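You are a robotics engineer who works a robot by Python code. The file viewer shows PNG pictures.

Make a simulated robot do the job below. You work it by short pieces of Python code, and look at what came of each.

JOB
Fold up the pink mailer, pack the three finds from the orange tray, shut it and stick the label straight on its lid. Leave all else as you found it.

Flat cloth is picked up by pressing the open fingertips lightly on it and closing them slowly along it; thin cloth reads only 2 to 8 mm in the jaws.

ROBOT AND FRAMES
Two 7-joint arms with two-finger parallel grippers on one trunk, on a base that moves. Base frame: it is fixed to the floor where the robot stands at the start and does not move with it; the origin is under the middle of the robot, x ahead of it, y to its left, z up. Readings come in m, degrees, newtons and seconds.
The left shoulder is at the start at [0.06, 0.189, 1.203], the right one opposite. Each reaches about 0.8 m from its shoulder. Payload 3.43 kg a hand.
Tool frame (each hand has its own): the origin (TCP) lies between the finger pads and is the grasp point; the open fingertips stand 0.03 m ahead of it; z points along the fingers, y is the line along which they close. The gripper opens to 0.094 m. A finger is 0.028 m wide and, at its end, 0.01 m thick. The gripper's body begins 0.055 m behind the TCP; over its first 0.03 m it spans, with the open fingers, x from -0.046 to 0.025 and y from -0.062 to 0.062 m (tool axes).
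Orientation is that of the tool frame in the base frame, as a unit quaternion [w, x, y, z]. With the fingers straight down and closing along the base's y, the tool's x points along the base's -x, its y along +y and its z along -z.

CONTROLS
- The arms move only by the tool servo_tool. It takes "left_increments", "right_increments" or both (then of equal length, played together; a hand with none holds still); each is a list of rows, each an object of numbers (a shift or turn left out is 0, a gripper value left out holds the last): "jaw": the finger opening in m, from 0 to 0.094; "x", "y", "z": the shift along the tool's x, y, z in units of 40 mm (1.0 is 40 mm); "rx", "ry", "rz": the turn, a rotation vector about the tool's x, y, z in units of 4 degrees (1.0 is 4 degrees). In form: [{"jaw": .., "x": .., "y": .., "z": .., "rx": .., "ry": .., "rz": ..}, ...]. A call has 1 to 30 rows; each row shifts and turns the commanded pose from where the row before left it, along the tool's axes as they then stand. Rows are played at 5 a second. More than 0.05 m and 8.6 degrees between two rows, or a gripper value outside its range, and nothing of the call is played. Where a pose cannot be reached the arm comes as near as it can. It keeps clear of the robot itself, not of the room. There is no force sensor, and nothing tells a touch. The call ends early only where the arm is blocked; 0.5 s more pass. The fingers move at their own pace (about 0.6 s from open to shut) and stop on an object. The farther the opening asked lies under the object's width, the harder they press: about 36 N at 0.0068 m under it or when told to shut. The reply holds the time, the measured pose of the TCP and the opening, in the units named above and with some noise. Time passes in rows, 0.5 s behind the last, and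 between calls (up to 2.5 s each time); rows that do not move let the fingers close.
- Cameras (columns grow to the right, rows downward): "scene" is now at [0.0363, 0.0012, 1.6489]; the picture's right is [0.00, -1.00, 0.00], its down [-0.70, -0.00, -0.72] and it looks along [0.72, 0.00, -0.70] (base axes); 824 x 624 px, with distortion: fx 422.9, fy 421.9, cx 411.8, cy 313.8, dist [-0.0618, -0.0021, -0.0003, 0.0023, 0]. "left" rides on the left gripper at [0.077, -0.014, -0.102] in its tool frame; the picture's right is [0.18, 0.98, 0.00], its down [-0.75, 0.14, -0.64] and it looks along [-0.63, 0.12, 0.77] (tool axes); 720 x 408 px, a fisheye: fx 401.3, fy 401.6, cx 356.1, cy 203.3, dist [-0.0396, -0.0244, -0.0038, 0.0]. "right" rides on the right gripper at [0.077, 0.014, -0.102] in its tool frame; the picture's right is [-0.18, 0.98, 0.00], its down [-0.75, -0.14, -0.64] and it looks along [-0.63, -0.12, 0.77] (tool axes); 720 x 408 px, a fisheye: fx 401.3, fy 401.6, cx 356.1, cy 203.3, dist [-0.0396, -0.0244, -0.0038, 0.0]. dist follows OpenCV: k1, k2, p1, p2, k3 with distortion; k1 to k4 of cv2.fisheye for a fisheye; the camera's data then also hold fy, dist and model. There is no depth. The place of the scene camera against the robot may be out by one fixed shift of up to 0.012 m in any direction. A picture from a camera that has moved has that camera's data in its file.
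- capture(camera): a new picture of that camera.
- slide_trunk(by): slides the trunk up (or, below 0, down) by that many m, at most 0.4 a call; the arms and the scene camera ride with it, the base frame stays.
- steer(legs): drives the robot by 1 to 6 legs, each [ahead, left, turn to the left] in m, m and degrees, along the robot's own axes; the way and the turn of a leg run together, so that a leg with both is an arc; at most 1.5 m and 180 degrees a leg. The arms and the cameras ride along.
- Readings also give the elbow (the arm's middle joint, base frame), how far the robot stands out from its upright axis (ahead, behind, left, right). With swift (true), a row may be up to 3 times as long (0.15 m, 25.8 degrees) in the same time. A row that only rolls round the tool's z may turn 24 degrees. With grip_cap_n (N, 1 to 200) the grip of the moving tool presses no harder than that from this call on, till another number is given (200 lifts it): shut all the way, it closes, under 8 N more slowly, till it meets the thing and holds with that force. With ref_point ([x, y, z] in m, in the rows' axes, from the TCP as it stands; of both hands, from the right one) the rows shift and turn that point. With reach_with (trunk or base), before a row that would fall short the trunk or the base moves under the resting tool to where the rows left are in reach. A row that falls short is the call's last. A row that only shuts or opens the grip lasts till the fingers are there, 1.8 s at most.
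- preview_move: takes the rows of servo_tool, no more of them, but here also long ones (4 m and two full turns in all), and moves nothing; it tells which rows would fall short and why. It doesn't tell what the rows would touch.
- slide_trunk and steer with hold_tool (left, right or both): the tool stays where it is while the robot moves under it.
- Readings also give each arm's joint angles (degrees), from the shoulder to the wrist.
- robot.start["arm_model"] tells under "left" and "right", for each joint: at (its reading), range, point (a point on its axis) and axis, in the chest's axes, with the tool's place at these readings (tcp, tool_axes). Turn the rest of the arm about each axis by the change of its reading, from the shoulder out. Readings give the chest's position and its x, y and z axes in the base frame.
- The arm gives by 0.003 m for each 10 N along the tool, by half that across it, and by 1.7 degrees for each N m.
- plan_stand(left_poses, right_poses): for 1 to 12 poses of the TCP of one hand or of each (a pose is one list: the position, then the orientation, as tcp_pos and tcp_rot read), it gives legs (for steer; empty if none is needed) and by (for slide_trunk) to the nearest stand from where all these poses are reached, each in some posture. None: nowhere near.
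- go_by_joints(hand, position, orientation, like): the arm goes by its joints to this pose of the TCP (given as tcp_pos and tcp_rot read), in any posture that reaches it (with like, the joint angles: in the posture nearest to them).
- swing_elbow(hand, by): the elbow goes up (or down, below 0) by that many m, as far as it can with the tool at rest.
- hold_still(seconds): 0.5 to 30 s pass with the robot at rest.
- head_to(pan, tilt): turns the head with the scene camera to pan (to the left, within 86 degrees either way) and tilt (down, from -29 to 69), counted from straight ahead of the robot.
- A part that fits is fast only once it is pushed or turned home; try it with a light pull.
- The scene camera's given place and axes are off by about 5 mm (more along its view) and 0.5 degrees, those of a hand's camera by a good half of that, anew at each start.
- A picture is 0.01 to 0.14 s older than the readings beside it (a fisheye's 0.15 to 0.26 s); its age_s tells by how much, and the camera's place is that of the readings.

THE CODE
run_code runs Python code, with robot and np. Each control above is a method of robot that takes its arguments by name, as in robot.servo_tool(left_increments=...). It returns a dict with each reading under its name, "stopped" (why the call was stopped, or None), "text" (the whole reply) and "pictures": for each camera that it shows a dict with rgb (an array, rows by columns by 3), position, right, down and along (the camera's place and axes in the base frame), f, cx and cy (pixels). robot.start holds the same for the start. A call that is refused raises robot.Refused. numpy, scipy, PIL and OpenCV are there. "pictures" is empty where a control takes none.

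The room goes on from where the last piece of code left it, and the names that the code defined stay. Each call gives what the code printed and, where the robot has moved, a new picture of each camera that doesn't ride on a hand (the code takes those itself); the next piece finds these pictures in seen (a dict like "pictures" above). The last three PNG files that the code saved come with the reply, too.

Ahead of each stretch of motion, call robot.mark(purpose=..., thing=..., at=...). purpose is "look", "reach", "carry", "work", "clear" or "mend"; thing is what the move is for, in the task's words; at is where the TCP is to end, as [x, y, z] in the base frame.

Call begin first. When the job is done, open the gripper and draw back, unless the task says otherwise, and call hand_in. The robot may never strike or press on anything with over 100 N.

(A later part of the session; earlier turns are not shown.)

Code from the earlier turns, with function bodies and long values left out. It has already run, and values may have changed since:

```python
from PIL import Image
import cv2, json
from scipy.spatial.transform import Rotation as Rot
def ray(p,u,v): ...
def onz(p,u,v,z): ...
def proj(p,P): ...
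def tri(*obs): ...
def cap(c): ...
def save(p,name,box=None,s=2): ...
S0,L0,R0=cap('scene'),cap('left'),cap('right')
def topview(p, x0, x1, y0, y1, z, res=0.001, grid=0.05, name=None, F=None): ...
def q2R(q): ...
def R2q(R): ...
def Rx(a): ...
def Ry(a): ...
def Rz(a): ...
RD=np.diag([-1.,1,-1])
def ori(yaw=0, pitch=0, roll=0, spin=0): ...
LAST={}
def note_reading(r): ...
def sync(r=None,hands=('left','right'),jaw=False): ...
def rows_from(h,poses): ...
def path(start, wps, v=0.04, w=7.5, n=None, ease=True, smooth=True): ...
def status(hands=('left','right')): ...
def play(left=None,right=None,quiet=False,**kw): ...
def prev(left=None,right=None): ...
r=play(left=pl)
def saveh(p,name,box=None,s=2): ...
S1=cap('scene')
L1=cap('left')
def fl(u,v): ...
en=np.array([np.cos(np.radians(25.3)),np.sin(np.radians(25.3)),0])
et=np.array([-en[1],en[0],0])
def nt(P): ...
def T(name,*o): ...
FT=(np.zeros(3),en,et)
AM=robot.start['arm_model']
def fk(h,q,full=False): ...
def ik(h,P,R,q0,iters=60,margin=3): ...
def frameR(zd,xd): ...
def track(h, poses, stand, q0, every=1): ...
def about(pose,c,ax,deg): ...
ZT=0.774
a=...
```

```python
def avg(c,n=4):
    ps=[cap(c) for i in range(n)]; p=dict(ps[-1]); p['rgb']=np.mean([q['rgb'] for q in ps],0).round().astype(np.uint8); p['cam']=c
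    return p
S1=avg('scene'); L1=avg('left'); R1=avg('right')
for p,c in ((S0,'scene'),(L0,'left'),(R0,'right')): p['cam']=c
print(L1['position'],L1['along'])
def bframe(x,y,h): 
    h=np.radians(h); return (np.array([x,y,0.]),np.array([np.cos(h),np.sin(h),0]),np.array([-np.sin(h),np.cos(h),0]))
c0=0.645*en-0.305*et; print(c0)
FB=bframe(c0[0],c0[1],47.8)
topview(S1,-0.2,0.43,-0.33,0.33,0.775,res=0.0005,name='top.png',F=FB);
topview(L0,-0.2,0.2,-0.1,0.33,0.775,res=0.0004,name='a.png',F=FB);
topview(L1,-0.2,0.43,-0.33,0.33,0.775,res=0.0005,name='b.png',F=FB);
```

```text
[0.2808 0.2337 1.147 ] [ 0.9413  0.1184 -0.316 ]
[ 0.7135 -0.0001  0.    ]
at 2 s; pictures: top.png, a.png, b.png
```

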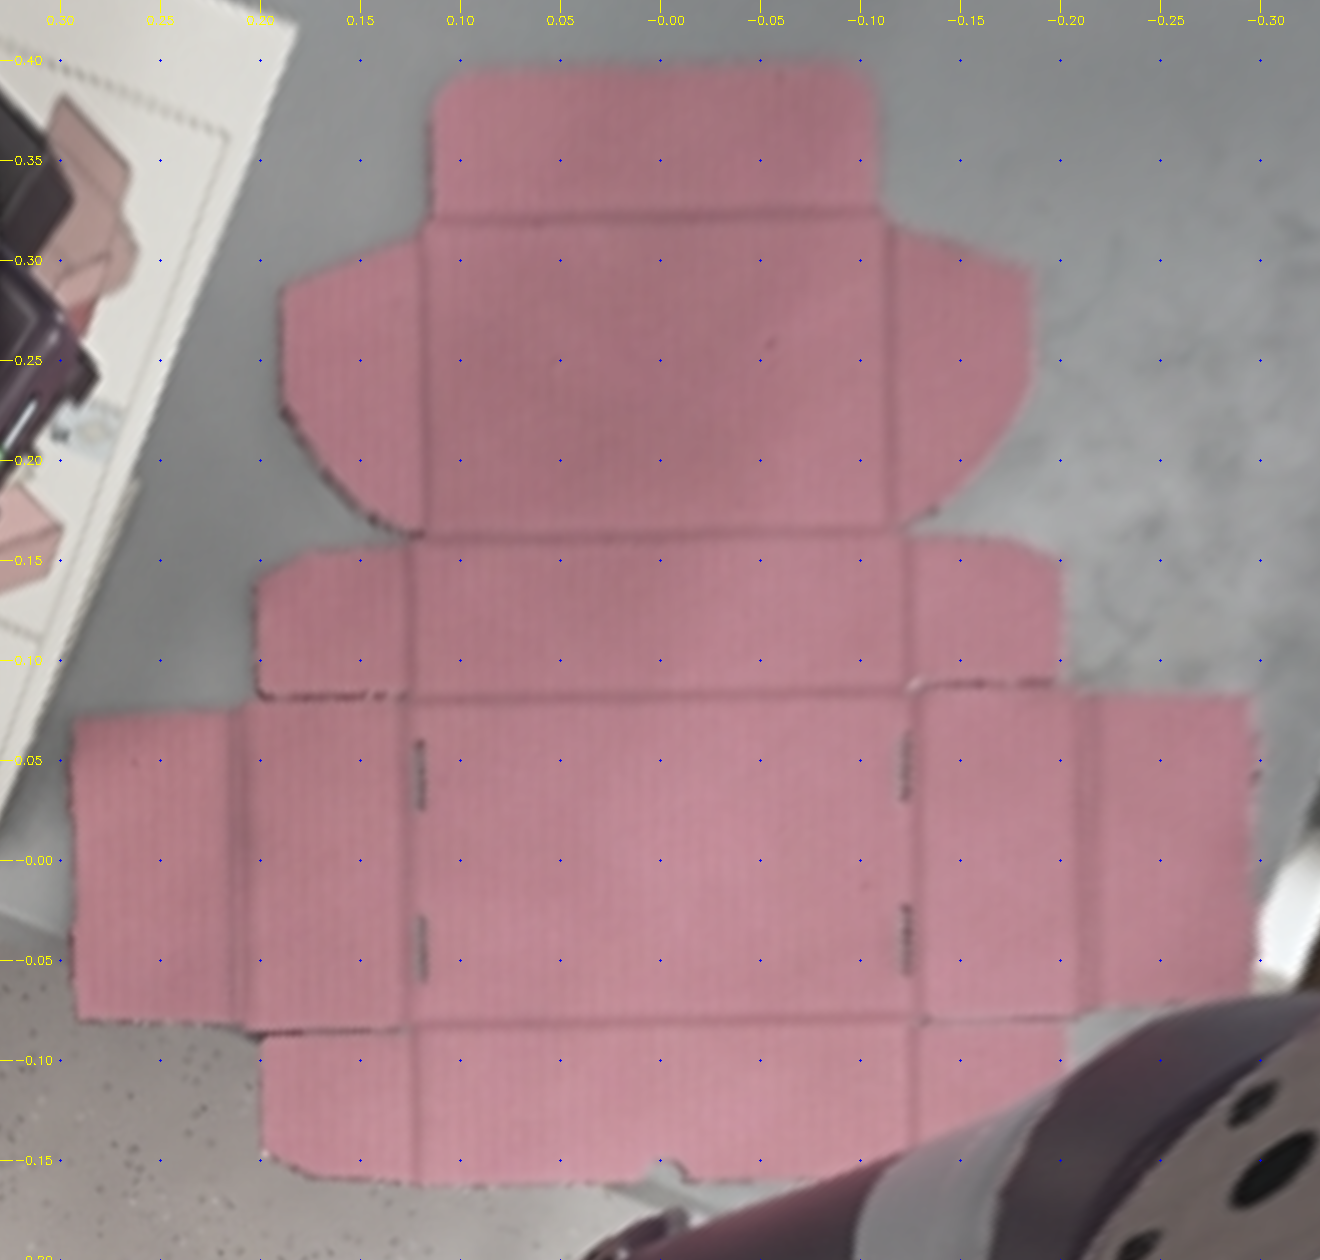

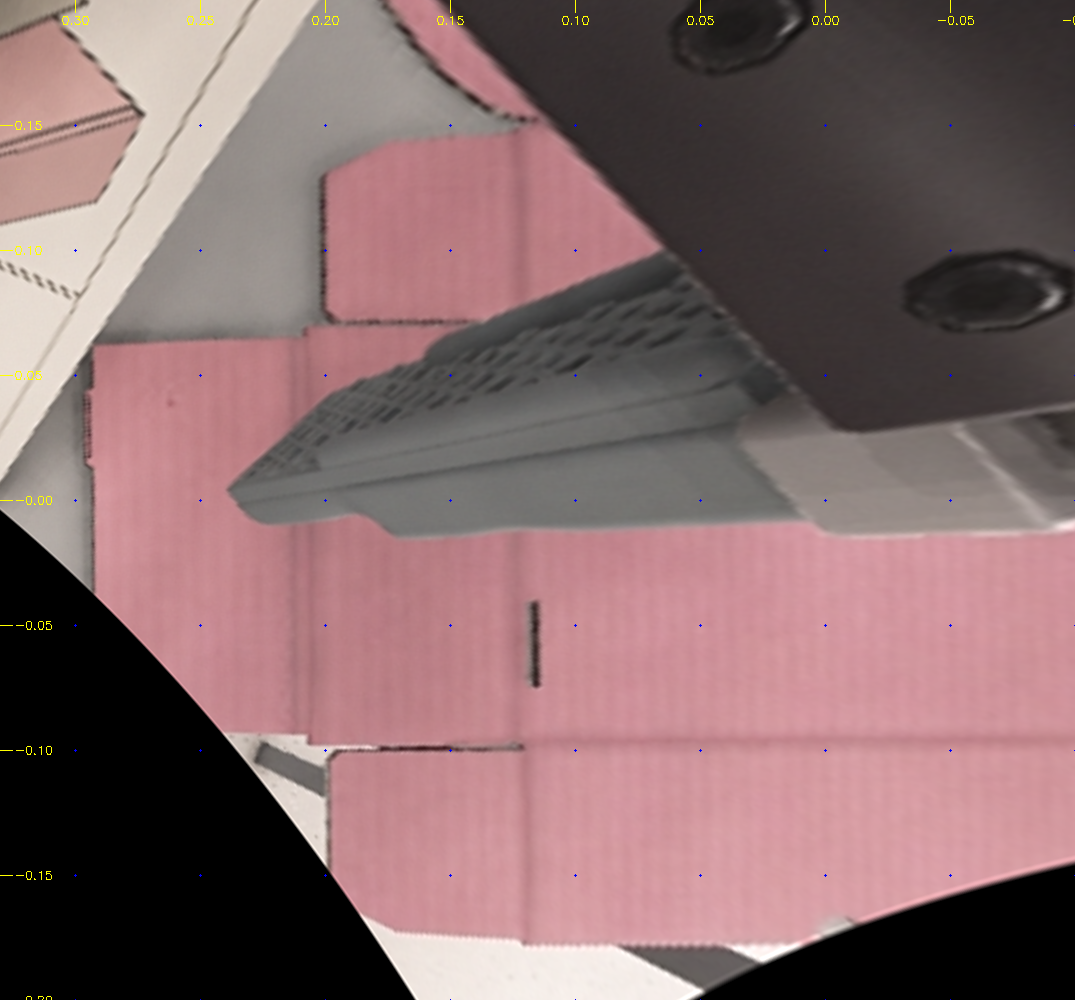

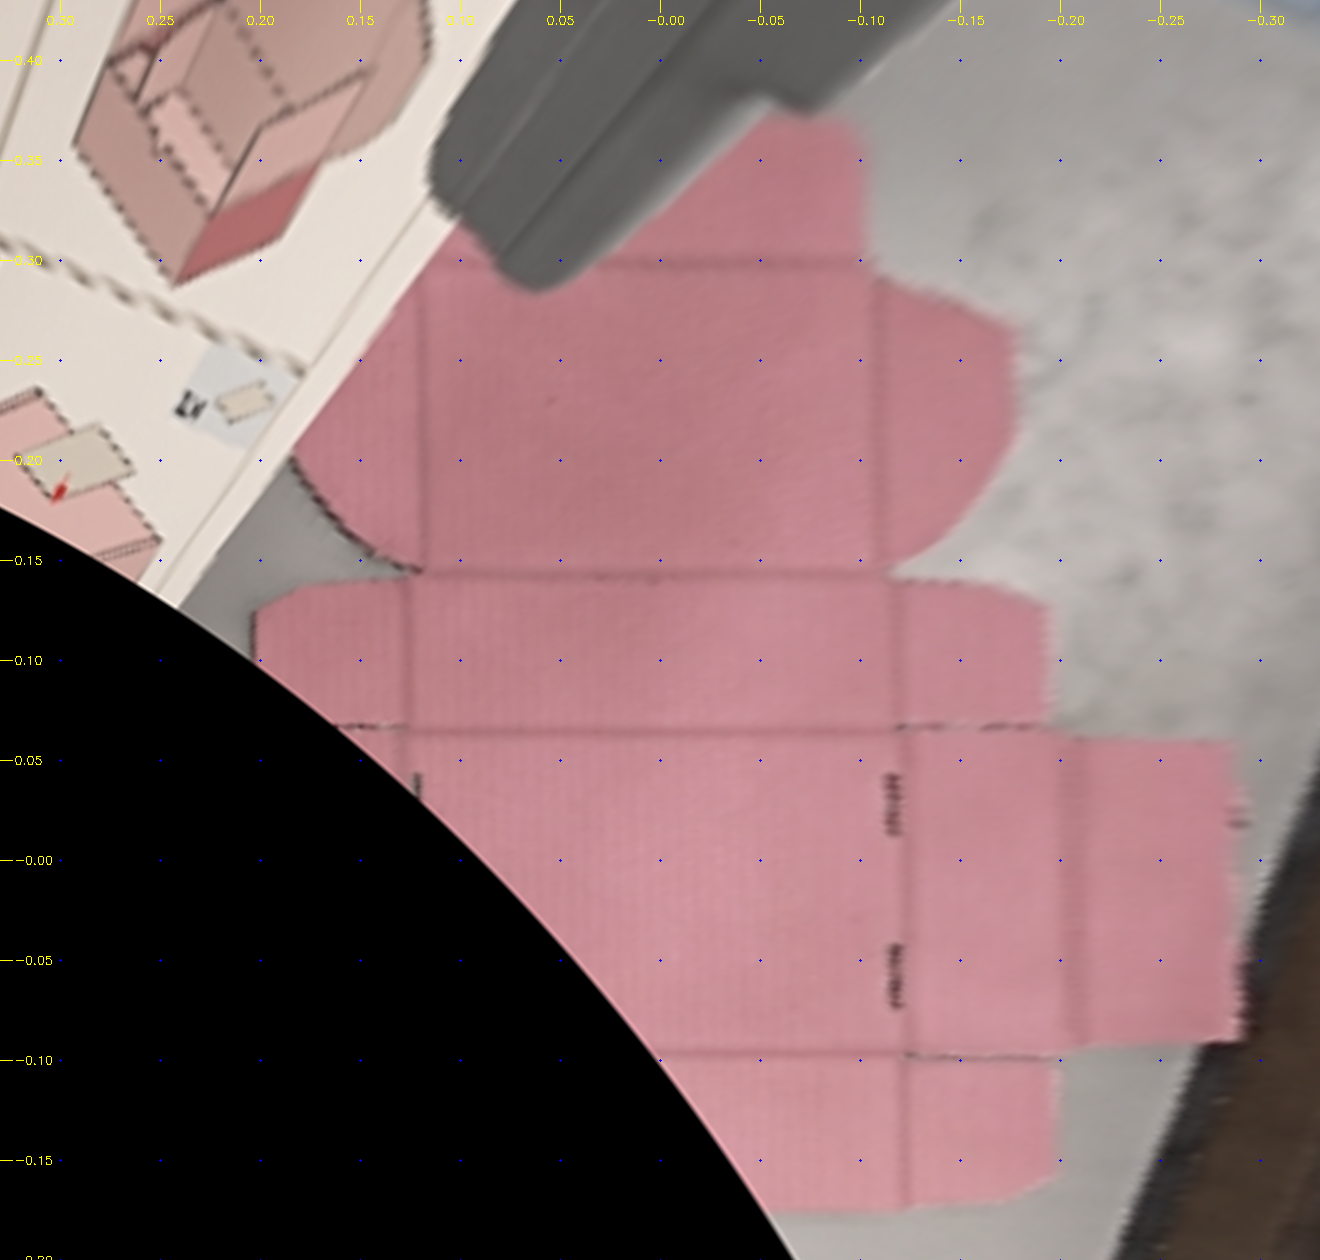

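```python
from scipy.optimize import least_squares
from scipy.ndimage import map_coordinates, gaussian_filter, gaussian_filter1d
DIM=dict(W2=0.126,D2=0.0815,Hf=0.081,Hb=0.080,LD=0.159,LW2=0.117,TF=0.077,TW2=0.111,EW2=0.124,EL=0.077,Ho=0.082,Ws=0.007,Hi=0.079,ID2=0.077,DL=0.073)
def panels(d):
    g=d; W,D=g['W2'],g['D2']; P={}
    P['floor']=(None,None,None,[(-D,W),(D,W),(D,-W),(-D,-W)])
    E=g['EW2']; vf=-D-g['Hf']; vb=D+g['Hb']; vl=vb+g['LD']; L=g['LW2']; Tw=g['TW2']; vt=vl+g['TF']
    P['front']=('floor',(-D,0),(0,1,0),[(-D,E),(vf,E),(vf,0.013),(vf+0.012,0),(vf,-0.013),(vf,-E),(-D,-E)])
    P['back']=('floor',(D,0),(0,-1,0),[(D,E),(vb,E),(vb,-E),(D,-E)])
    P['lid']=('back',(vb,0),(0,-1,0),[(vb,L),(vl,L),(vl,-L),(vb,-L)])
    P['tuck']=('lid',(vl,0),(0,-1,0),[(vl,Tw),(vt-0.018,Tw),(vt-0.005,Tw-0.005),(vt,Tw-0.018),(vt,-Tw+0.018),(vt-0.005,-Tw+0.005),(vt-0.018,-Tw),(vl,-Tw)])
    for s,n in ((1,'L'),(-1,'R')):
        ax=(s,0,0); e2=E+g['EL']
        P['fe'+n]=('front',(0,s*E),ax,[(-D-0.003,s*E),(-D-0.003,s*(e2-0.004)),(-D-0.007,s*e2),(vf+0.016,s*e2),(vf+0.005,s*(e2-0.025)),(vf+0.002,s*E)])
        P['be'+n]=('back',(0,s*E),ax,[(D+0.003,s*E),(D+0.003,s*(e2-0.004)),(D+0.007,s*e2),(vb-0.016,s*e2),(vb-0.005,s*(e2-0.025)),(vb-0.002,s*E)])
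        l2=L+g['DL']
        P['dust'+n]=('lid',(0,s*L),ax,[(vb+0.003,s*L),(vb+0.011,s*(L+0.022)),(vb+0.037,s*(L+0.05)),(vb+0.069,s*l2),(vl-0.031,s*l2),(vl-0.007,s*L)])
        u1=W+g['Ho']; u2=u1+g['Ws']; u3=u2+g['Hi']; I=g['ID2']
        P['out'+n]=('floor',(0,s*W),ax,[(-D,s*W),(-D,s*u1),(D,s*u1),(D,s*W)])
        P['top'+n]=('out'+n,(0,s*u1),ax,[(-I,s*u1),(-I,s*u2),(I,s*u2),(I,s*u1)])
        P['in'+n]=('top'+n,(0,s*u2),ax,[(-I,s*u2),(-I+0.002,s*u3),(I-0.002,s*u3),(I,s*u2)])
    return P
def box_T(pose,ang,d=None):
    P=panels(d or DIM); T={}
    for n,(par,hp,ax,poly) in P.items():
        if par is None:
            R=Rz(pose[3]); 
            if len(pose)>4: R=R@Ry(pose[4])@Rx(pose[5])
            T[n]=(R,np.array(pose[:3],float))
        else:
            Rp,tp=T[par]; Ri=Rot.from_rotvec(np.array(ax,float)*np.radians(ang.get(n,0))).as_matrix(); h=np.array([hp[0],hp[1],0.])
            T[n]=(Rp@Ri,tp+Rp@(h-Ri@h))
    return P,T
def bpt(T,n,vu):
    vu=np.atleast_2d(np.array(vu,float)); 
    if vu.shape[1]==2: vu=np.c_[vu,np.zeros(len(vu))]
    return vu@T[n][0].T+T[n][1]
CAL={'scene':np.zeros(6),'left':np.zeros(6),'right':np.zeros(6)}
def cc(p,cal=None):
    c=(cal or CAL)[p['cam']]; A=np.c_[p['right'],p['down'],p['along']]
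    U,S_,Vt=np.linalg.svd(A); A=U@Vt
    q=dict(p); q['position']=p['position']+A@c[:3]; B=A@Rot.from_rotvec(c[3:]).as_matrix()
    q['right'],q['down'],q['along']=B.T; return q
def overlay(p,pose,ang,name,box=None,s=3,only=None,extra=None):
    q=cc(p); P,T=box_T(pose,ang); im=p['rgb']; flip=False
    x0,y0,x1,y1=box or (0,0,im.shape[1],im.shape[0])
    im=np.array(Image.fromarray(im).crop((x0,y0,x1,y1)).resize((int((x1-x0)*s),int((y1-y0)*s)),Image.LANCZOS))
    def line(a,b,col):
        pts=a+(b-a)*np.linspace(0,1,12)[:,None]; uv=(proj(q,pts)+0.5-[x0,y0])*s-0.5
        if np.abs(uv).max()<4000: cv2.polylines(im,[np.round(uv*16).astype(np.int32)],False,col,1,cv2.LINE_AA,4)
    for n,(par,hp,ax,poly) in P.items():
        if only and n not in only: continue
        W=bpt(T,n,poly)
        for i in range(len(W)): line(W[i],W[(i+1)%len(W)],(0,255,0))
    for a,b in (extra or []): line(np.array(a),np.array(b),(0,255,255))
    Image.fromarray(im).save(name)
def feats(d):
    P=panels(d); F=[]
    def e(n,i,j,t): F.append((n,P[n][3][i],P[n][3][j],t))
    for i in range(4): e('floor',i,(i+1)%4,'c')
    e('front',1,2,'e');e('front',4,5,'e');e('lid',3,0,'c');e('lid',0,1,'c');e('lid',1,2,'c');e('lid',2,3,'c')
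    e('tuck',0,1,'e');e('tuck',3,4,'e');e('tuck',6,7,'e')
    for n in 'LR':
        e('fe'+n,2,3,'e');e('be'+n,2,3,'e');e('fe'+n,5,0,'c');e('be'+n,5,0,'c');e('dust'+n,3,4,'e')
        e('in'+n,0,1,'e');e('in'+n,2,3,'e')
        a,b=np.array(P['in'+n][3][1]),np.array(P['in'+n][3][2]); F.append(('in'+n,a+(b-a)*0.37,a+(b-a)*0.63,'e'))
        a,b,c,d_=[np.array(x) for x in P['top'+n][3]]; F.append(('top'+n,(a+b)/2,(c+d_)/2,'c'))
    return F
def prep(p):
    if 'pk' not in p:
        f=p['rgb'].astype(float); p['pk']=gaussian_filter((f[...,0]-f[...,1]),0.6); p['lum']=gaussian_filter(f.mean(2),0.6)
def measure(p,pose,ang,d,cal,rng,ns=8):
    prep(p); q=cc(p,cal); P,T=box_T(pose,ang,d); M=[]
    for k,(n,a,b,t) in enumerate(feats(d)):
        a=np.array(a);b=np.array(b); L=np.linalg.norm(b-a)
        for s in np.linspace(0.12,0.88,max(3,int(L/0.015))):
            x=a+(b-a)*s; uv=proj(q,bpt(T,n,[x,x+(b-a)*0.01]))
            if not(8<uv[0,0]<p['rgb'].shape[1]-8 and 8<uv[0,1]<p['rgb'].shape[0]-8): continue
            tg=uv[1]-uv[0]; tg/=np.linalg.norm(tg); nr=np.array([-tg[1],tg[0]])
            o=np.arange(-rng-2,rng+2.01,0.25)
            def prof(I): return np.mean([map_coordinates(I,(uv[0]+tg*j+o[:,None]*nr).T[::-1],order=1,mode='nearest') for j in (-2,-1,0,1,2)],0)
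            pk=prof(p['pk']); lum=prof(p['lum'])
            if t=='e':
                hi=max(pk[0],pk[-1]); lo=min(pk[0],pk[-1])
                if hi<42 or lo>18: continue
                g=np.abs(gaussian_filter1d(pk,2,order=1)); i=np.argmax(g[8:-8])+8
            else:
                if pk.min()<38: continue
                g=gaussian_filter1d(lum,4,order=2); i=np.argmax(g[8:-8])+8
                if g[i]<0.04: continue
            if i in (8,len(o)-9): continue
            den=g[i-1]-2*g[i]+g[i+1]; off=o[i]+0.25*(0.5*(g[i-1]-g[i+1])/den if den<0 else 0)
            M.append((k,s,uv[0]+off*nr,nr))
    return M
def eres(p,M,pose,ang,d,cal):
    if not M: return np.zeros(0)
    q=cc(p,cal); P,T=box_T(pose,ang,d); F=feats(d)
    X=np.array([bpt(T,F[k][0],np.array(F[k][1])+(np.array(F[k][2])-F[k][1])*s)[0] for k,s,_,_ in M])
    return ((proj(q,X)-np.array([m[2] for m in M]))*np.array([m[3] for m in M])).sum(1)
# first from hand-picked points
a6=lambda u,v:(270+(u+.5)/6-.5,260+(v+.5)/6-.5); h2=lambda u,v:((u+.5)/2-.5,(v+.5)/2-.5); c4=lambda u,v:((u+.5)/4-.5,(v+.5)/4-.5); b4=lambda u,v:(560+(u+.5)/4-.5,100+(v+.5)/4-.5)
PTS=[(S0,'floor',2,a6(912,427)),(S0,'floor',3,a6(1187,606)),(S0,'floor',0,a6(804,985)),(S0,'floor',1,a6(515,755)),(S0,'lid',1,a6(197,467)),(S0,'lid',2,a6(548,217)),(S0,'inL',2,a6(225,1025)),(S0,'inL',1,a6(482,1275)),(S0,'inR',2,a6(1135,256)),(S0,'inR',1,a6(1380,398)),
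(L1,'floor',2,fl(1088,657)),(L1,'floor',3,fl(1237,737)),(L1,'lid',0,fl(834,731)),(L1,'lid',2,fl(888,560)),(L1,'inR',2,fl(1158,603)),(L1,'inR',1,fl(1272,654)),(L1,'beL',3,fl(768,790)),
(L0,'floor',0,c4(287,385)),(L0,'floor',3,c4(67,878)),(L0,'inL',2,c4(1310,388)),(L0,'beL',3,c4(1187,842)),(L0,'front',1,c4(110,186)),(L0,'outL',1,c4(465,112)),
(R0,'inL',1,b4(297,160)),(R0,'inL',2,b4(477,408)),(R0,'beL',3,b4(350,660)),(R0,'dustL',4,b4(427,783))]
keys=list(DIM); d0=np.array([DIM[k] for k in keys])
def unpack(x): return x[:4],{'scene':x[4:10],'left':x[10:16],'right':x[16:22]},dict(zip(keys,x[22:]))
sig=np.r_[[0.008]*3,[np.radians(0.45)]*3,[0.0025]*3,[np.radians(0.25)]*3,[0.0025]*3,[np.radians(0.25)]*3,[0.003]*len(keys)]
def prior(x): return (x[4:]-np.r_[np.zeros(18),d0])/sig
def f1(x):
    pose,cal,d=unpack(x); P,T=box_T(pose,{},d)
    return np.r_[np.concatenate([proj(cc(p,cal),bpt(T,n,P[n][3][i]))[0]-uv for p,n,i,uv in PTS]),prior(x)]
X=least_squares(f1,np.r_[0.705,-0.01,0.775,47.3,np.zeros(18),d0],x_scale='jac').x
print(X[:22]); print(np.round(f1(X)[:2*len(PTS)],1))
pics=[S1,L0,L1,R0]
for rng in (3,2):
    pose,cal,d=unpack(X); Ms=[measure(p,pose,{},d,cal,rng) for p in pics]
    def f2(x):
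        pose,cal,d=unpack(x); return np.r_[np.concatenate([eres(p,M,pose,{},d,cal) for p,M in zip(pics,Ms)])/0.6,prior(x)]
    sol=least_squares(f2,X,x_scale='jac',loss='soft_l1',max_nfev=12); X=sol.x
    pose,cal,d=unpack(X); print([ (len(M),round(float(np.std(eres(p,M,pose,{},d,cal))),2)) for p,M in zip(pics,Ms)])
print(pose,{k:(v[:3]*1000,np.degrees(v[3:])) for k,v in cal.items()},{k:round(v*1000,1) for k,v in d.items()})
print('sd',np.sqrt(np.diag(np.linalg.inv(sol.jac.T@sol.jac)))[:4])
CAL=cal; DIM=d; POSE=pose.copy(); FLAT=(pics,Ms)
overlay(S1,POSE,{},'a.png',(270,260,530,490),5); overlay(L0,POSE,{},'b.png',(0,0,400,320),3); overlay(R0,POSE,{},'c.png',(400,100,720,408),3)
```

```text
[ 0.7082 -0.0054  0.7768 47.9779  0.0003 -0.0024 -0.0011 -0.0055  0.0054  0.0083  0.      0.0008  0.0042 -0.0077  0.0051  0.0015 -0.0011 -0.0017 -0.0024
 -0.0021  0.0034  0.0004]
[-0.6  0.4  0.5  0.5  0.5 -0.5  0.7 -0.2 -1.1  0.4  1.   0.2 -0.7  0.1 -0.5 -0.8  0.1  0.3  0.4 -0.1  1.1 -0.8  1.1  0.8 -2.3  0.3 -0.2  1.1 -0.6  0.5 -0.
 -0.8  1.4 -0.2  1.  -1.   0.7  0.6 -0.7 -0.1  0.   0.4 -0.3 -0.1 -0.2  0.1 -0.4 -1.4 -0.1  0.3  0.3  1.6  0.7 -0.1]
[(197, 0.57), (72, 0.45), (129, 0.44), (50, 0.23)]
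[(194, 0.33), (69, 0.43), (128, 0.41), (58, 0.23)]
[ 0.7066 -0.0037  0.779  47.8943] {'scene': (array([-4.5711, -8.0739,  5.2507]), array([-0.6421,  0.5207,  0.4375])), 'left': (array([1.2481, 1.9701, 5.5327]), array([-0.414 ,  0.1375,  0.1236])), 'right': (array([-4.4489,  0.7943, -6.1277]), array([-0.0269,  0.26  , -0.1868]))} {'W2': np.float64(124.8), 'D2': np.float64(80.0), 'Hf': np.float64(79.3), 'Hb': np.float64(78.4), 'LD': np.float64(156.6), 'LW2': np.float64(114.0), 'TF': np.float64(74.0), 'TW2': np.float64(109.6), 'EW2': np.float64(122.2), 'EL': np.float64(76.3), 'Ho': np.float64(83.4), 'Ws': np.float64(6.7), 'Hi': np.float64(74.7), 'ID2': np.float64(77.1), 'DL': np.float64(70.2)}
sd [0.0033 0.0031 0.0015 0.1661]
at 2 s; pictures: a.png, b.png, c.png
```

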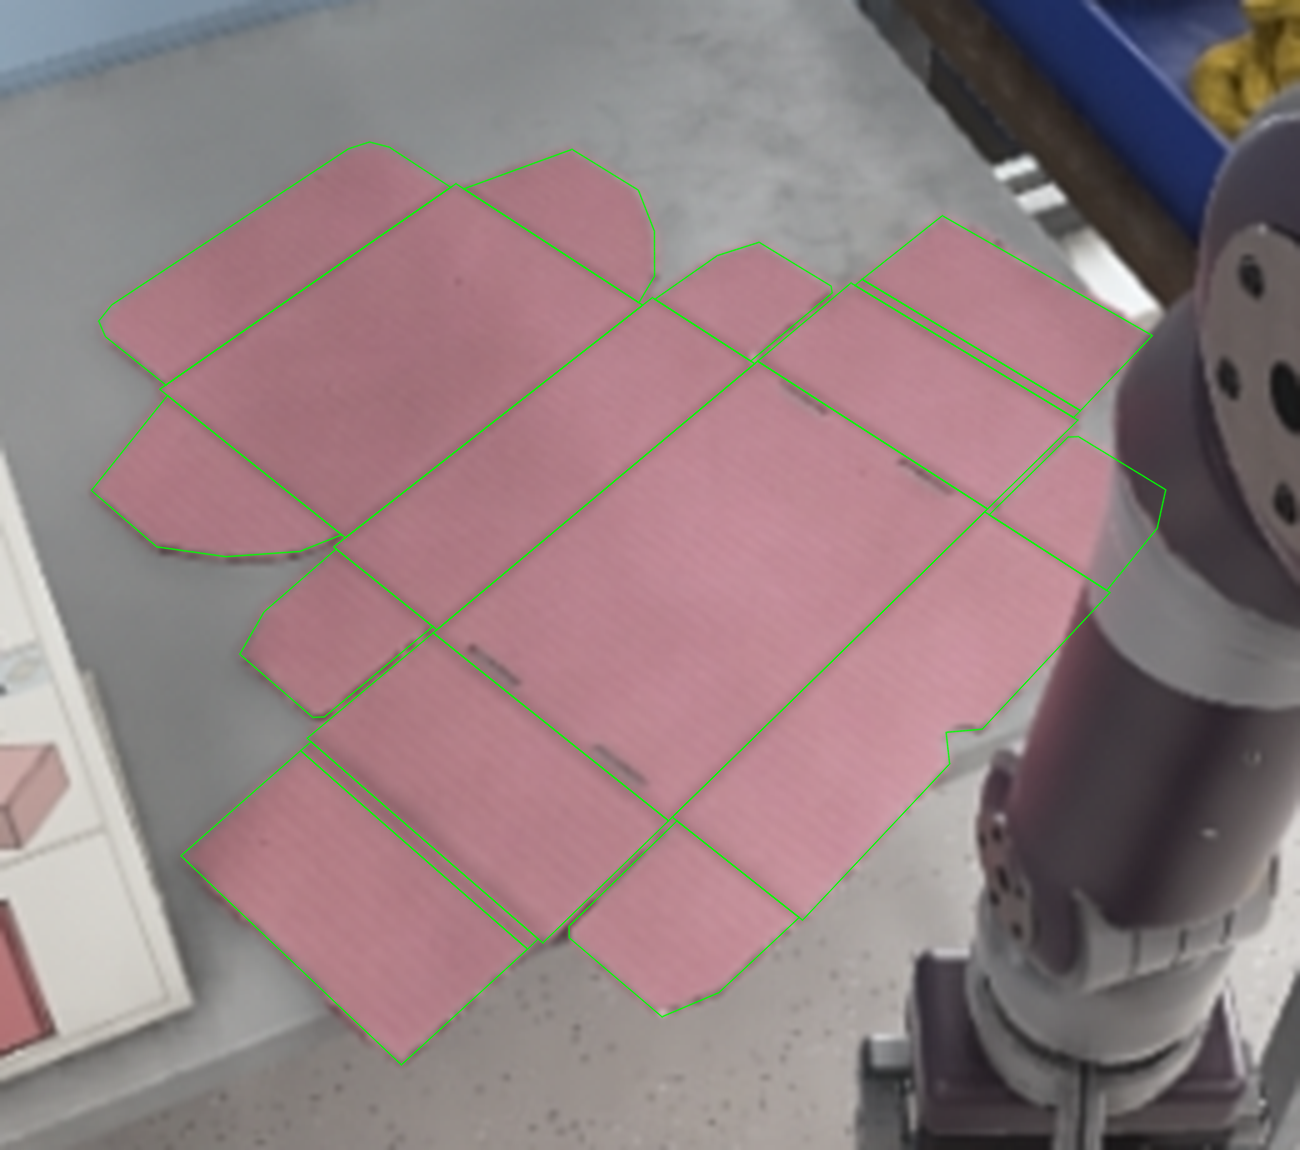

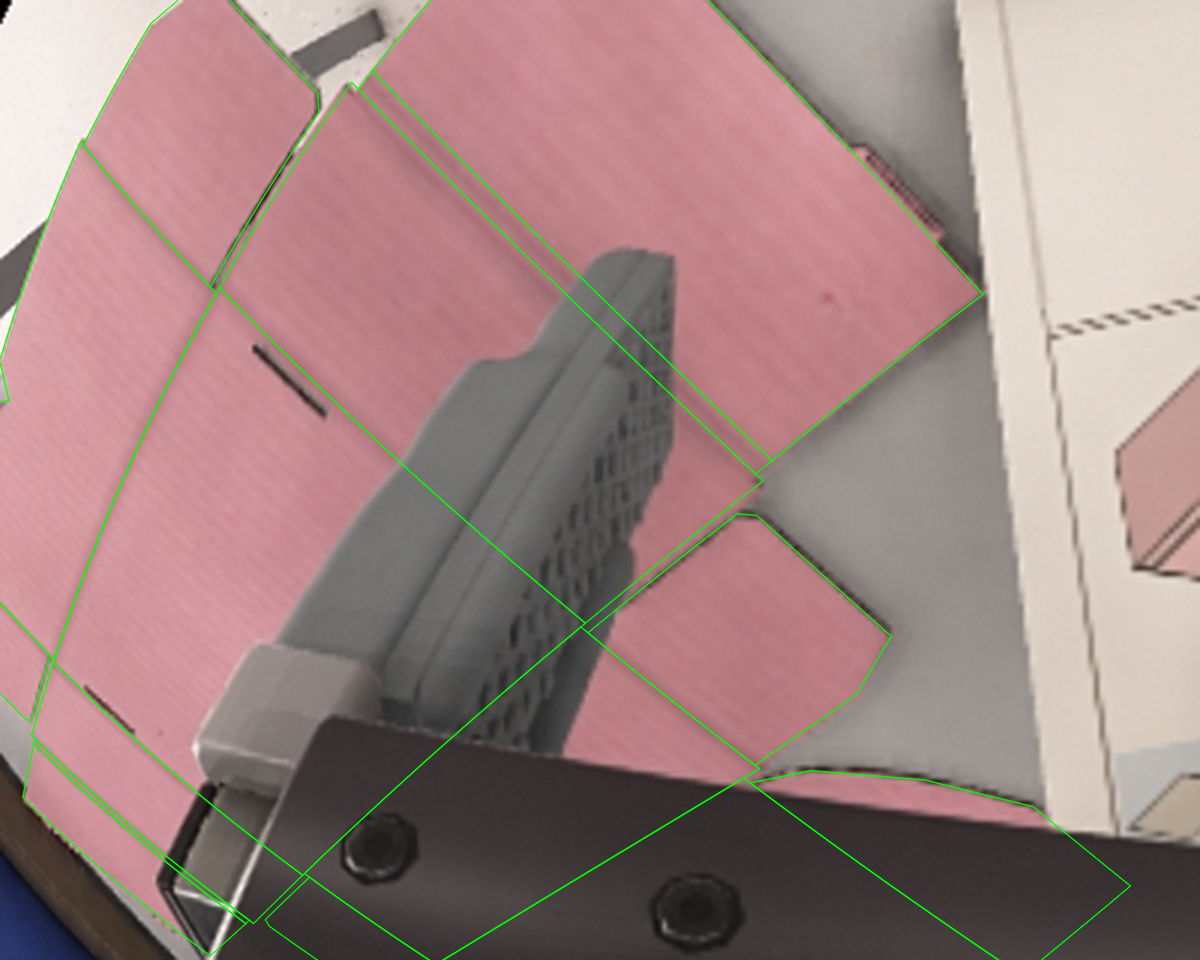

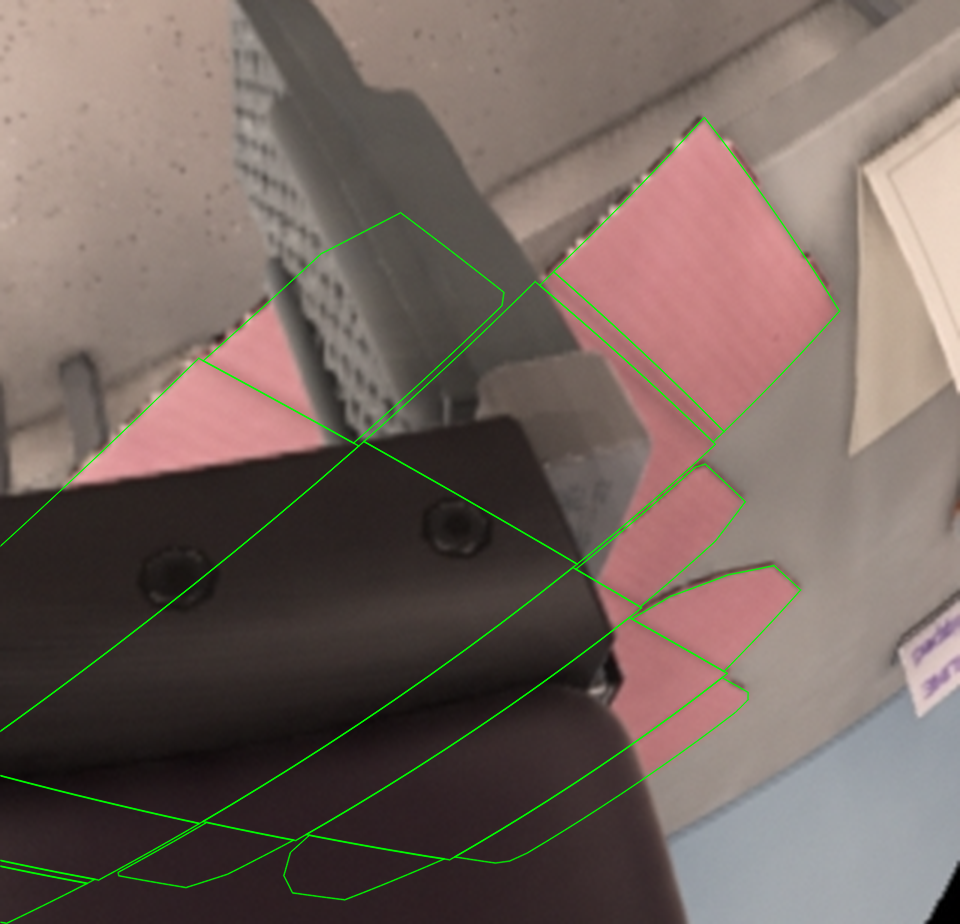

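```python
def zoomgrid(p,box,s,step=10,flip=False):
    im=np.array(Image.fromarray(p['rgb']).crop(box).resize(((box[2]-box[0])*s,(box[3]-box[1])*s),Image.BICUBIC))
    for x in range(-(-box[0]//step)*step,box[2],step):
        X=int((x-box[0]+.5)*s); cv2.line(im,(X,0),(X,8),(255,255,0),1); cv2.putText(im,str(x),(X-12,20),0,0.4,(255,255,0),1)
        for y in range(-(-box[1]//step)*step,box[3],step): cv2.circle(im,(X,int((y-box[1]+.5)*s)),1,(0,255,255),-1)
    for y in range(-(-box[1]//step)*step,box[3],step):
        Y=int((y-box[1]+.5)*s); cv2.line(im,(0,Y),(8,Y),(255,255,0),1); cv2.putText(im,str(y),(10,Y+4),0,0.4,(255,255,0),1)
    return im
A=np.vstack([np.hstack([zoomgrid(L0,(180,70,240,130),8),zoomgrid(L0,(460,115,520,175),8),zoomgrid(L1,(320,90,380,150),8)]),np.hstack([zoomgrid(R1,(195,125,255,185),8),zoomgrid(R1,(465,85,525,145),8),np.zeros((480,480,3),np.uint8)])])
Image.fromarray(A).save('a.png')
def z2(p,u,v): return zoomgrid(p,(u-20,v-20,u+20,v+20),9)
A=np.vstack([np.hstack([z2(L1,u,v) for u,v in [(126,282),(232,303),(503,327),(580,326)]]),np.hstack([z2(R1,u,v) for u,v in [(157,316),(228,315),(458,292),(551,275)]])])
Image.fromarray(np.clip(A*1.0,0,255).astype(np.uint8)).save('b.png')
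```

```text
at 2 s; pictures: a.png, b.png
```

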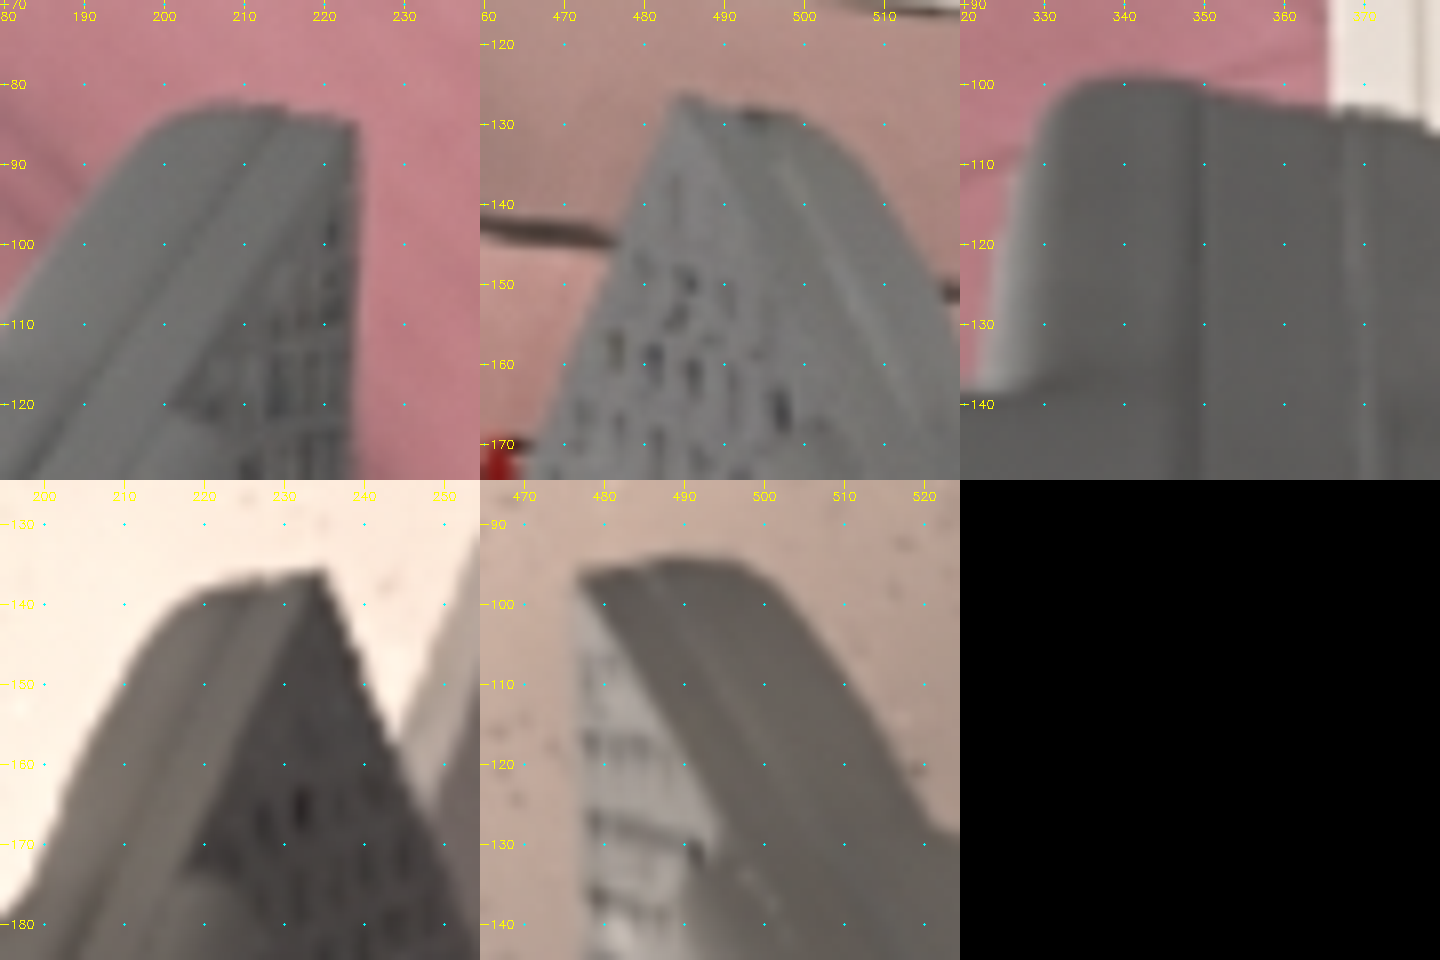

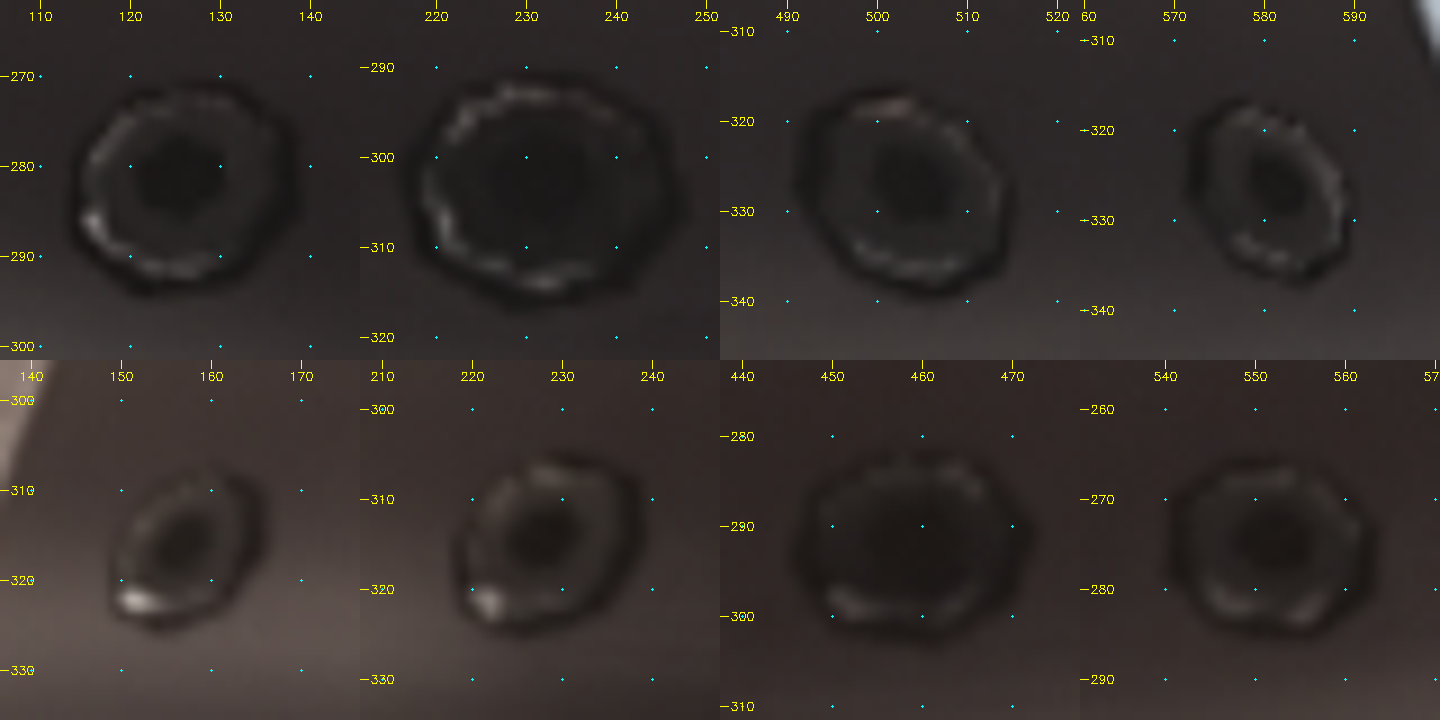

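```python
def toolcam(p,h,r):
    R=q2R(r[h+'_tcp_rot']); q={k:v for k,v in p.items() if k not in('rgb','pk','lum')}
    q['position']=R.T@(p['position']-np.array(r[h+'_tcp_pos']))
    for k in ('right','down','along'): q[k]=R.T@p[k]
    return q
TC={'left':toolcam(L0,'left',robot.start),'right':toolcam(R0,'right',robot.start)}
print(TC['left']['position'],TC['right']['position'],toolcam(L1,'left',LAST)['position'],toolcam(R1,'right',LAST)['position'])
print(TC['left']['along'],TC['right']['along'],toolcam(L1,'left',LAST)['along'],toolcam(R1,'right',LAST)['along'])
for h,s in (('left',-1),('right',1)):
    TC[h]['position']=np.array([0.077,0.014*s,-0.102])
GO={'left':np.array([(224.3,84.8),(483.8,126),(125.7,281.6),(231.4,302.6),(503.8,327.2),(581,326.5),(359,102.2)]),'right':np.array([(235.3,135.5),(476.3,95.8),(156.8,315.6),(228,314.5),(458.7,291.8),(551.6,274.7)])}
def gres(g,cal):
    x0,z0,xs,zs,y1,y2=g
    Pn=np.array([(x0,-0.047,z0),(x0,0.047,z0),(xs,-y1,zs),(xs,-y2,zs),(xs,y2,zs),(xs,y1,zs),(x0,0,z0)])
    return np.r_[np.concatenate([(proj(cc(TC[h],cal),Pn[:len(GO[h])])-GO[h]).ravel() for h in GO])/0.6,(x0-0.011)/0.003,(z0-0.03)/0.001]
def f3(x):
    pose,cal,d=unpack(x[:-6]); return np.r_[np.concatenate([eres(p,M,pose,{},d,cal) for p,M in zip(*FLAT)])/1.5,prior(x[:-6]),gres(x[-6:],cal)]
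sol=least_squares(f3,np.r_[X,0.011,0.03,0.022,-0.06,0.045,0.03],x_scale='jac',max_nfev=15); X3=sol.x
pose,cal,d=unpack(X3[:-6]); print([ (len(M),round(float(np.std(eres(p,M,pose,{},d,cal))),2)) for p,M in zip(*FLAT)])
print(pose,{k:(v[:3]*1000,np.degrees(v[3:])) for k,v in cal.items()},{k:round(float(v)*1000,1) for k,v in d.items()},X3[-6:]); print(np.round(gres(X3[-6:],cal)*.6,1))
print('sd',np.sqrt(np.diag(np.linalg.inv(sol.jac.T@sol.jac)))[:4])
```

```text
[ 0.0776 -0.014  -0.1016] [ 0.0772  0.0136 -0.1001] [ 0.0786 -0.0141 -0.1019] [ 0.0771  0.0137 -0.1001]
[-0.6309  0.1173  0.7669] [-0.6313 -0.1206  0.7661] [-0.6316  0.1184  0.7661] [-0.6305 -0.1209  0.7667]
[(194, 0.34), (69, 0.46), (128, 0.44), (58, 0.33)]
[ 0.7027 -0.0021  0.7782 47.7827] {'scene': (array([-3.3668, -0.6723, 11.1242]), array([-0.4921,  0.3873,  0.54  ])), 'left': (array([ 1.1629, -0.4131,  7.4091]), array([-0.327 ,  0.0809,  0.2278])), 'right': (array([-0.8672, -0.9798, -4.1426]), array([ 0.0451,  0.18  , -0.1187]))} {'W2': 123.4, 'D2': 79.6, 'Hf': 78.6, 'Hb': 77.9, 'LD': 155.8, 'LW2': 113.0, 'TF': 74.3, 'TW2': 109.2, 'EW2': 121.1, 'EL': 75.6, 'Ho': 83.2, 'Ws': 5.6, 'Hi': 74.8, 'ID2': 76.3, 'DL': 70.1} [ 0.0139  0.0287  0.0247 -0.064   0.0385  0.0212]
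[ 0.6 -0.4  0.2  0.5 -0.  -0.2  0.1  0.1 -0.1  0.2 -0.2 -0.1 -0.6 -0.2  0.4 -0.2  0.2  0.2  0.1  0.4 -0.3 -0.1 -0.1 -0.3  0.1  0.   0.6 -0.8]
sd [0.0017 0.0008 0.0012 0.1172]
at 2 s; pictures: none, as the robot has not moved
```

```python
CAL=cal; DIM=d; DIM.update(Ho=0.0797,Ws=0.0075,Hi=0.0764); POSE=pose.copy(); GP=X3[-6:]
ZB=0.7782
cS,cL1,cL0,cR=cc(S1),cc(L1),cc(L0),cc(R0); cS0=cc(S0)
print('table', [nt(onz(cS0,u/2,v/2,0.776)) for u,v in [(17,1172),(130,1132),(460,1005),(670,925),(945,812),(843,475),(935,585),(95,688)]])
print('corner',nt(onz(cL1,*fl(1378,768),0.776)), 'edge from right cam',nt(onz(cR,*b4(372,220),0.776)),nt(onz(cR,*b4(636,75),0.776)))
T('bin far-left top',(cS,447,215.5),(cL1,*fl(1093,415)))
T('neighbour corner',(cS,434.5,236.5),(cL1,*fl(1050,468)))
T('sheet top right',(cS,60+1021/5-.4,280+264/5-.4),(cL1,*fl(706,398)))
T('sheet bottom right',(cS,60+1243/5-.4,280+905/5-.4),(cR,*b4(510,225)))
print('wedge back', nt(onz(cR,*b4(494,606),0.776)))
print('blank',nt(POSE[:3]))
topview(cS,0.35,1.1,-0.8,0.2,0.777,res=0.0008,name='top.png',F=FT);
topview(cR,0.35,0.8,-0.5,0.1,0.777,res=0.0005,name='a.png',F=FT);
```

```text
table [array([0.5021, 0.6183, 0.776 ]), array([0.5008, 0.5058, 0.776 ]), array([0.4979, 0.1805, 0.776 ]), array([ 0.4905, -0.0446,  0.776 ]), array([ 0.485 , -0.3878,  0.776 ]), array([ 1.1656, -0.5933,  0.776 ]), array([ 0.8406, -0.5879,  0.776 ]), array([1.1763, 0.6047, 0.776 ])]
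corner [ 0.4801 -0.5641  0.776 ] edge from right cam [ 0.4924 -0.044   0.776 ] [0.5062 0.077  0.776 ]
bin far-left top [ 1.2895 -0.1252  0.8771] nt [ 1.1123 -0.6643  0.8771] [0.0034, 0.0034]
neighbour corner [ 1.2936 -0.0842  0.7916] nt [ 1.1335 -0.629   0.7916] [0.0008, 0.0008]
sheet top right [0.5991 0.2867 1.0455] nt [0.6642 0.0031 1.0455] [0.0026, 0.0026]
sheet bottom right [0.4661 0.2274 0.7812] nt [0.5186 0.0064 0.7812] [0.0013, 0.0013]
wedge back [0.7157 0.005  0.776 ]
blank [ 0.6344 -0.3022  0.7782]
at 2 s; pictures: top.png, a.png
```

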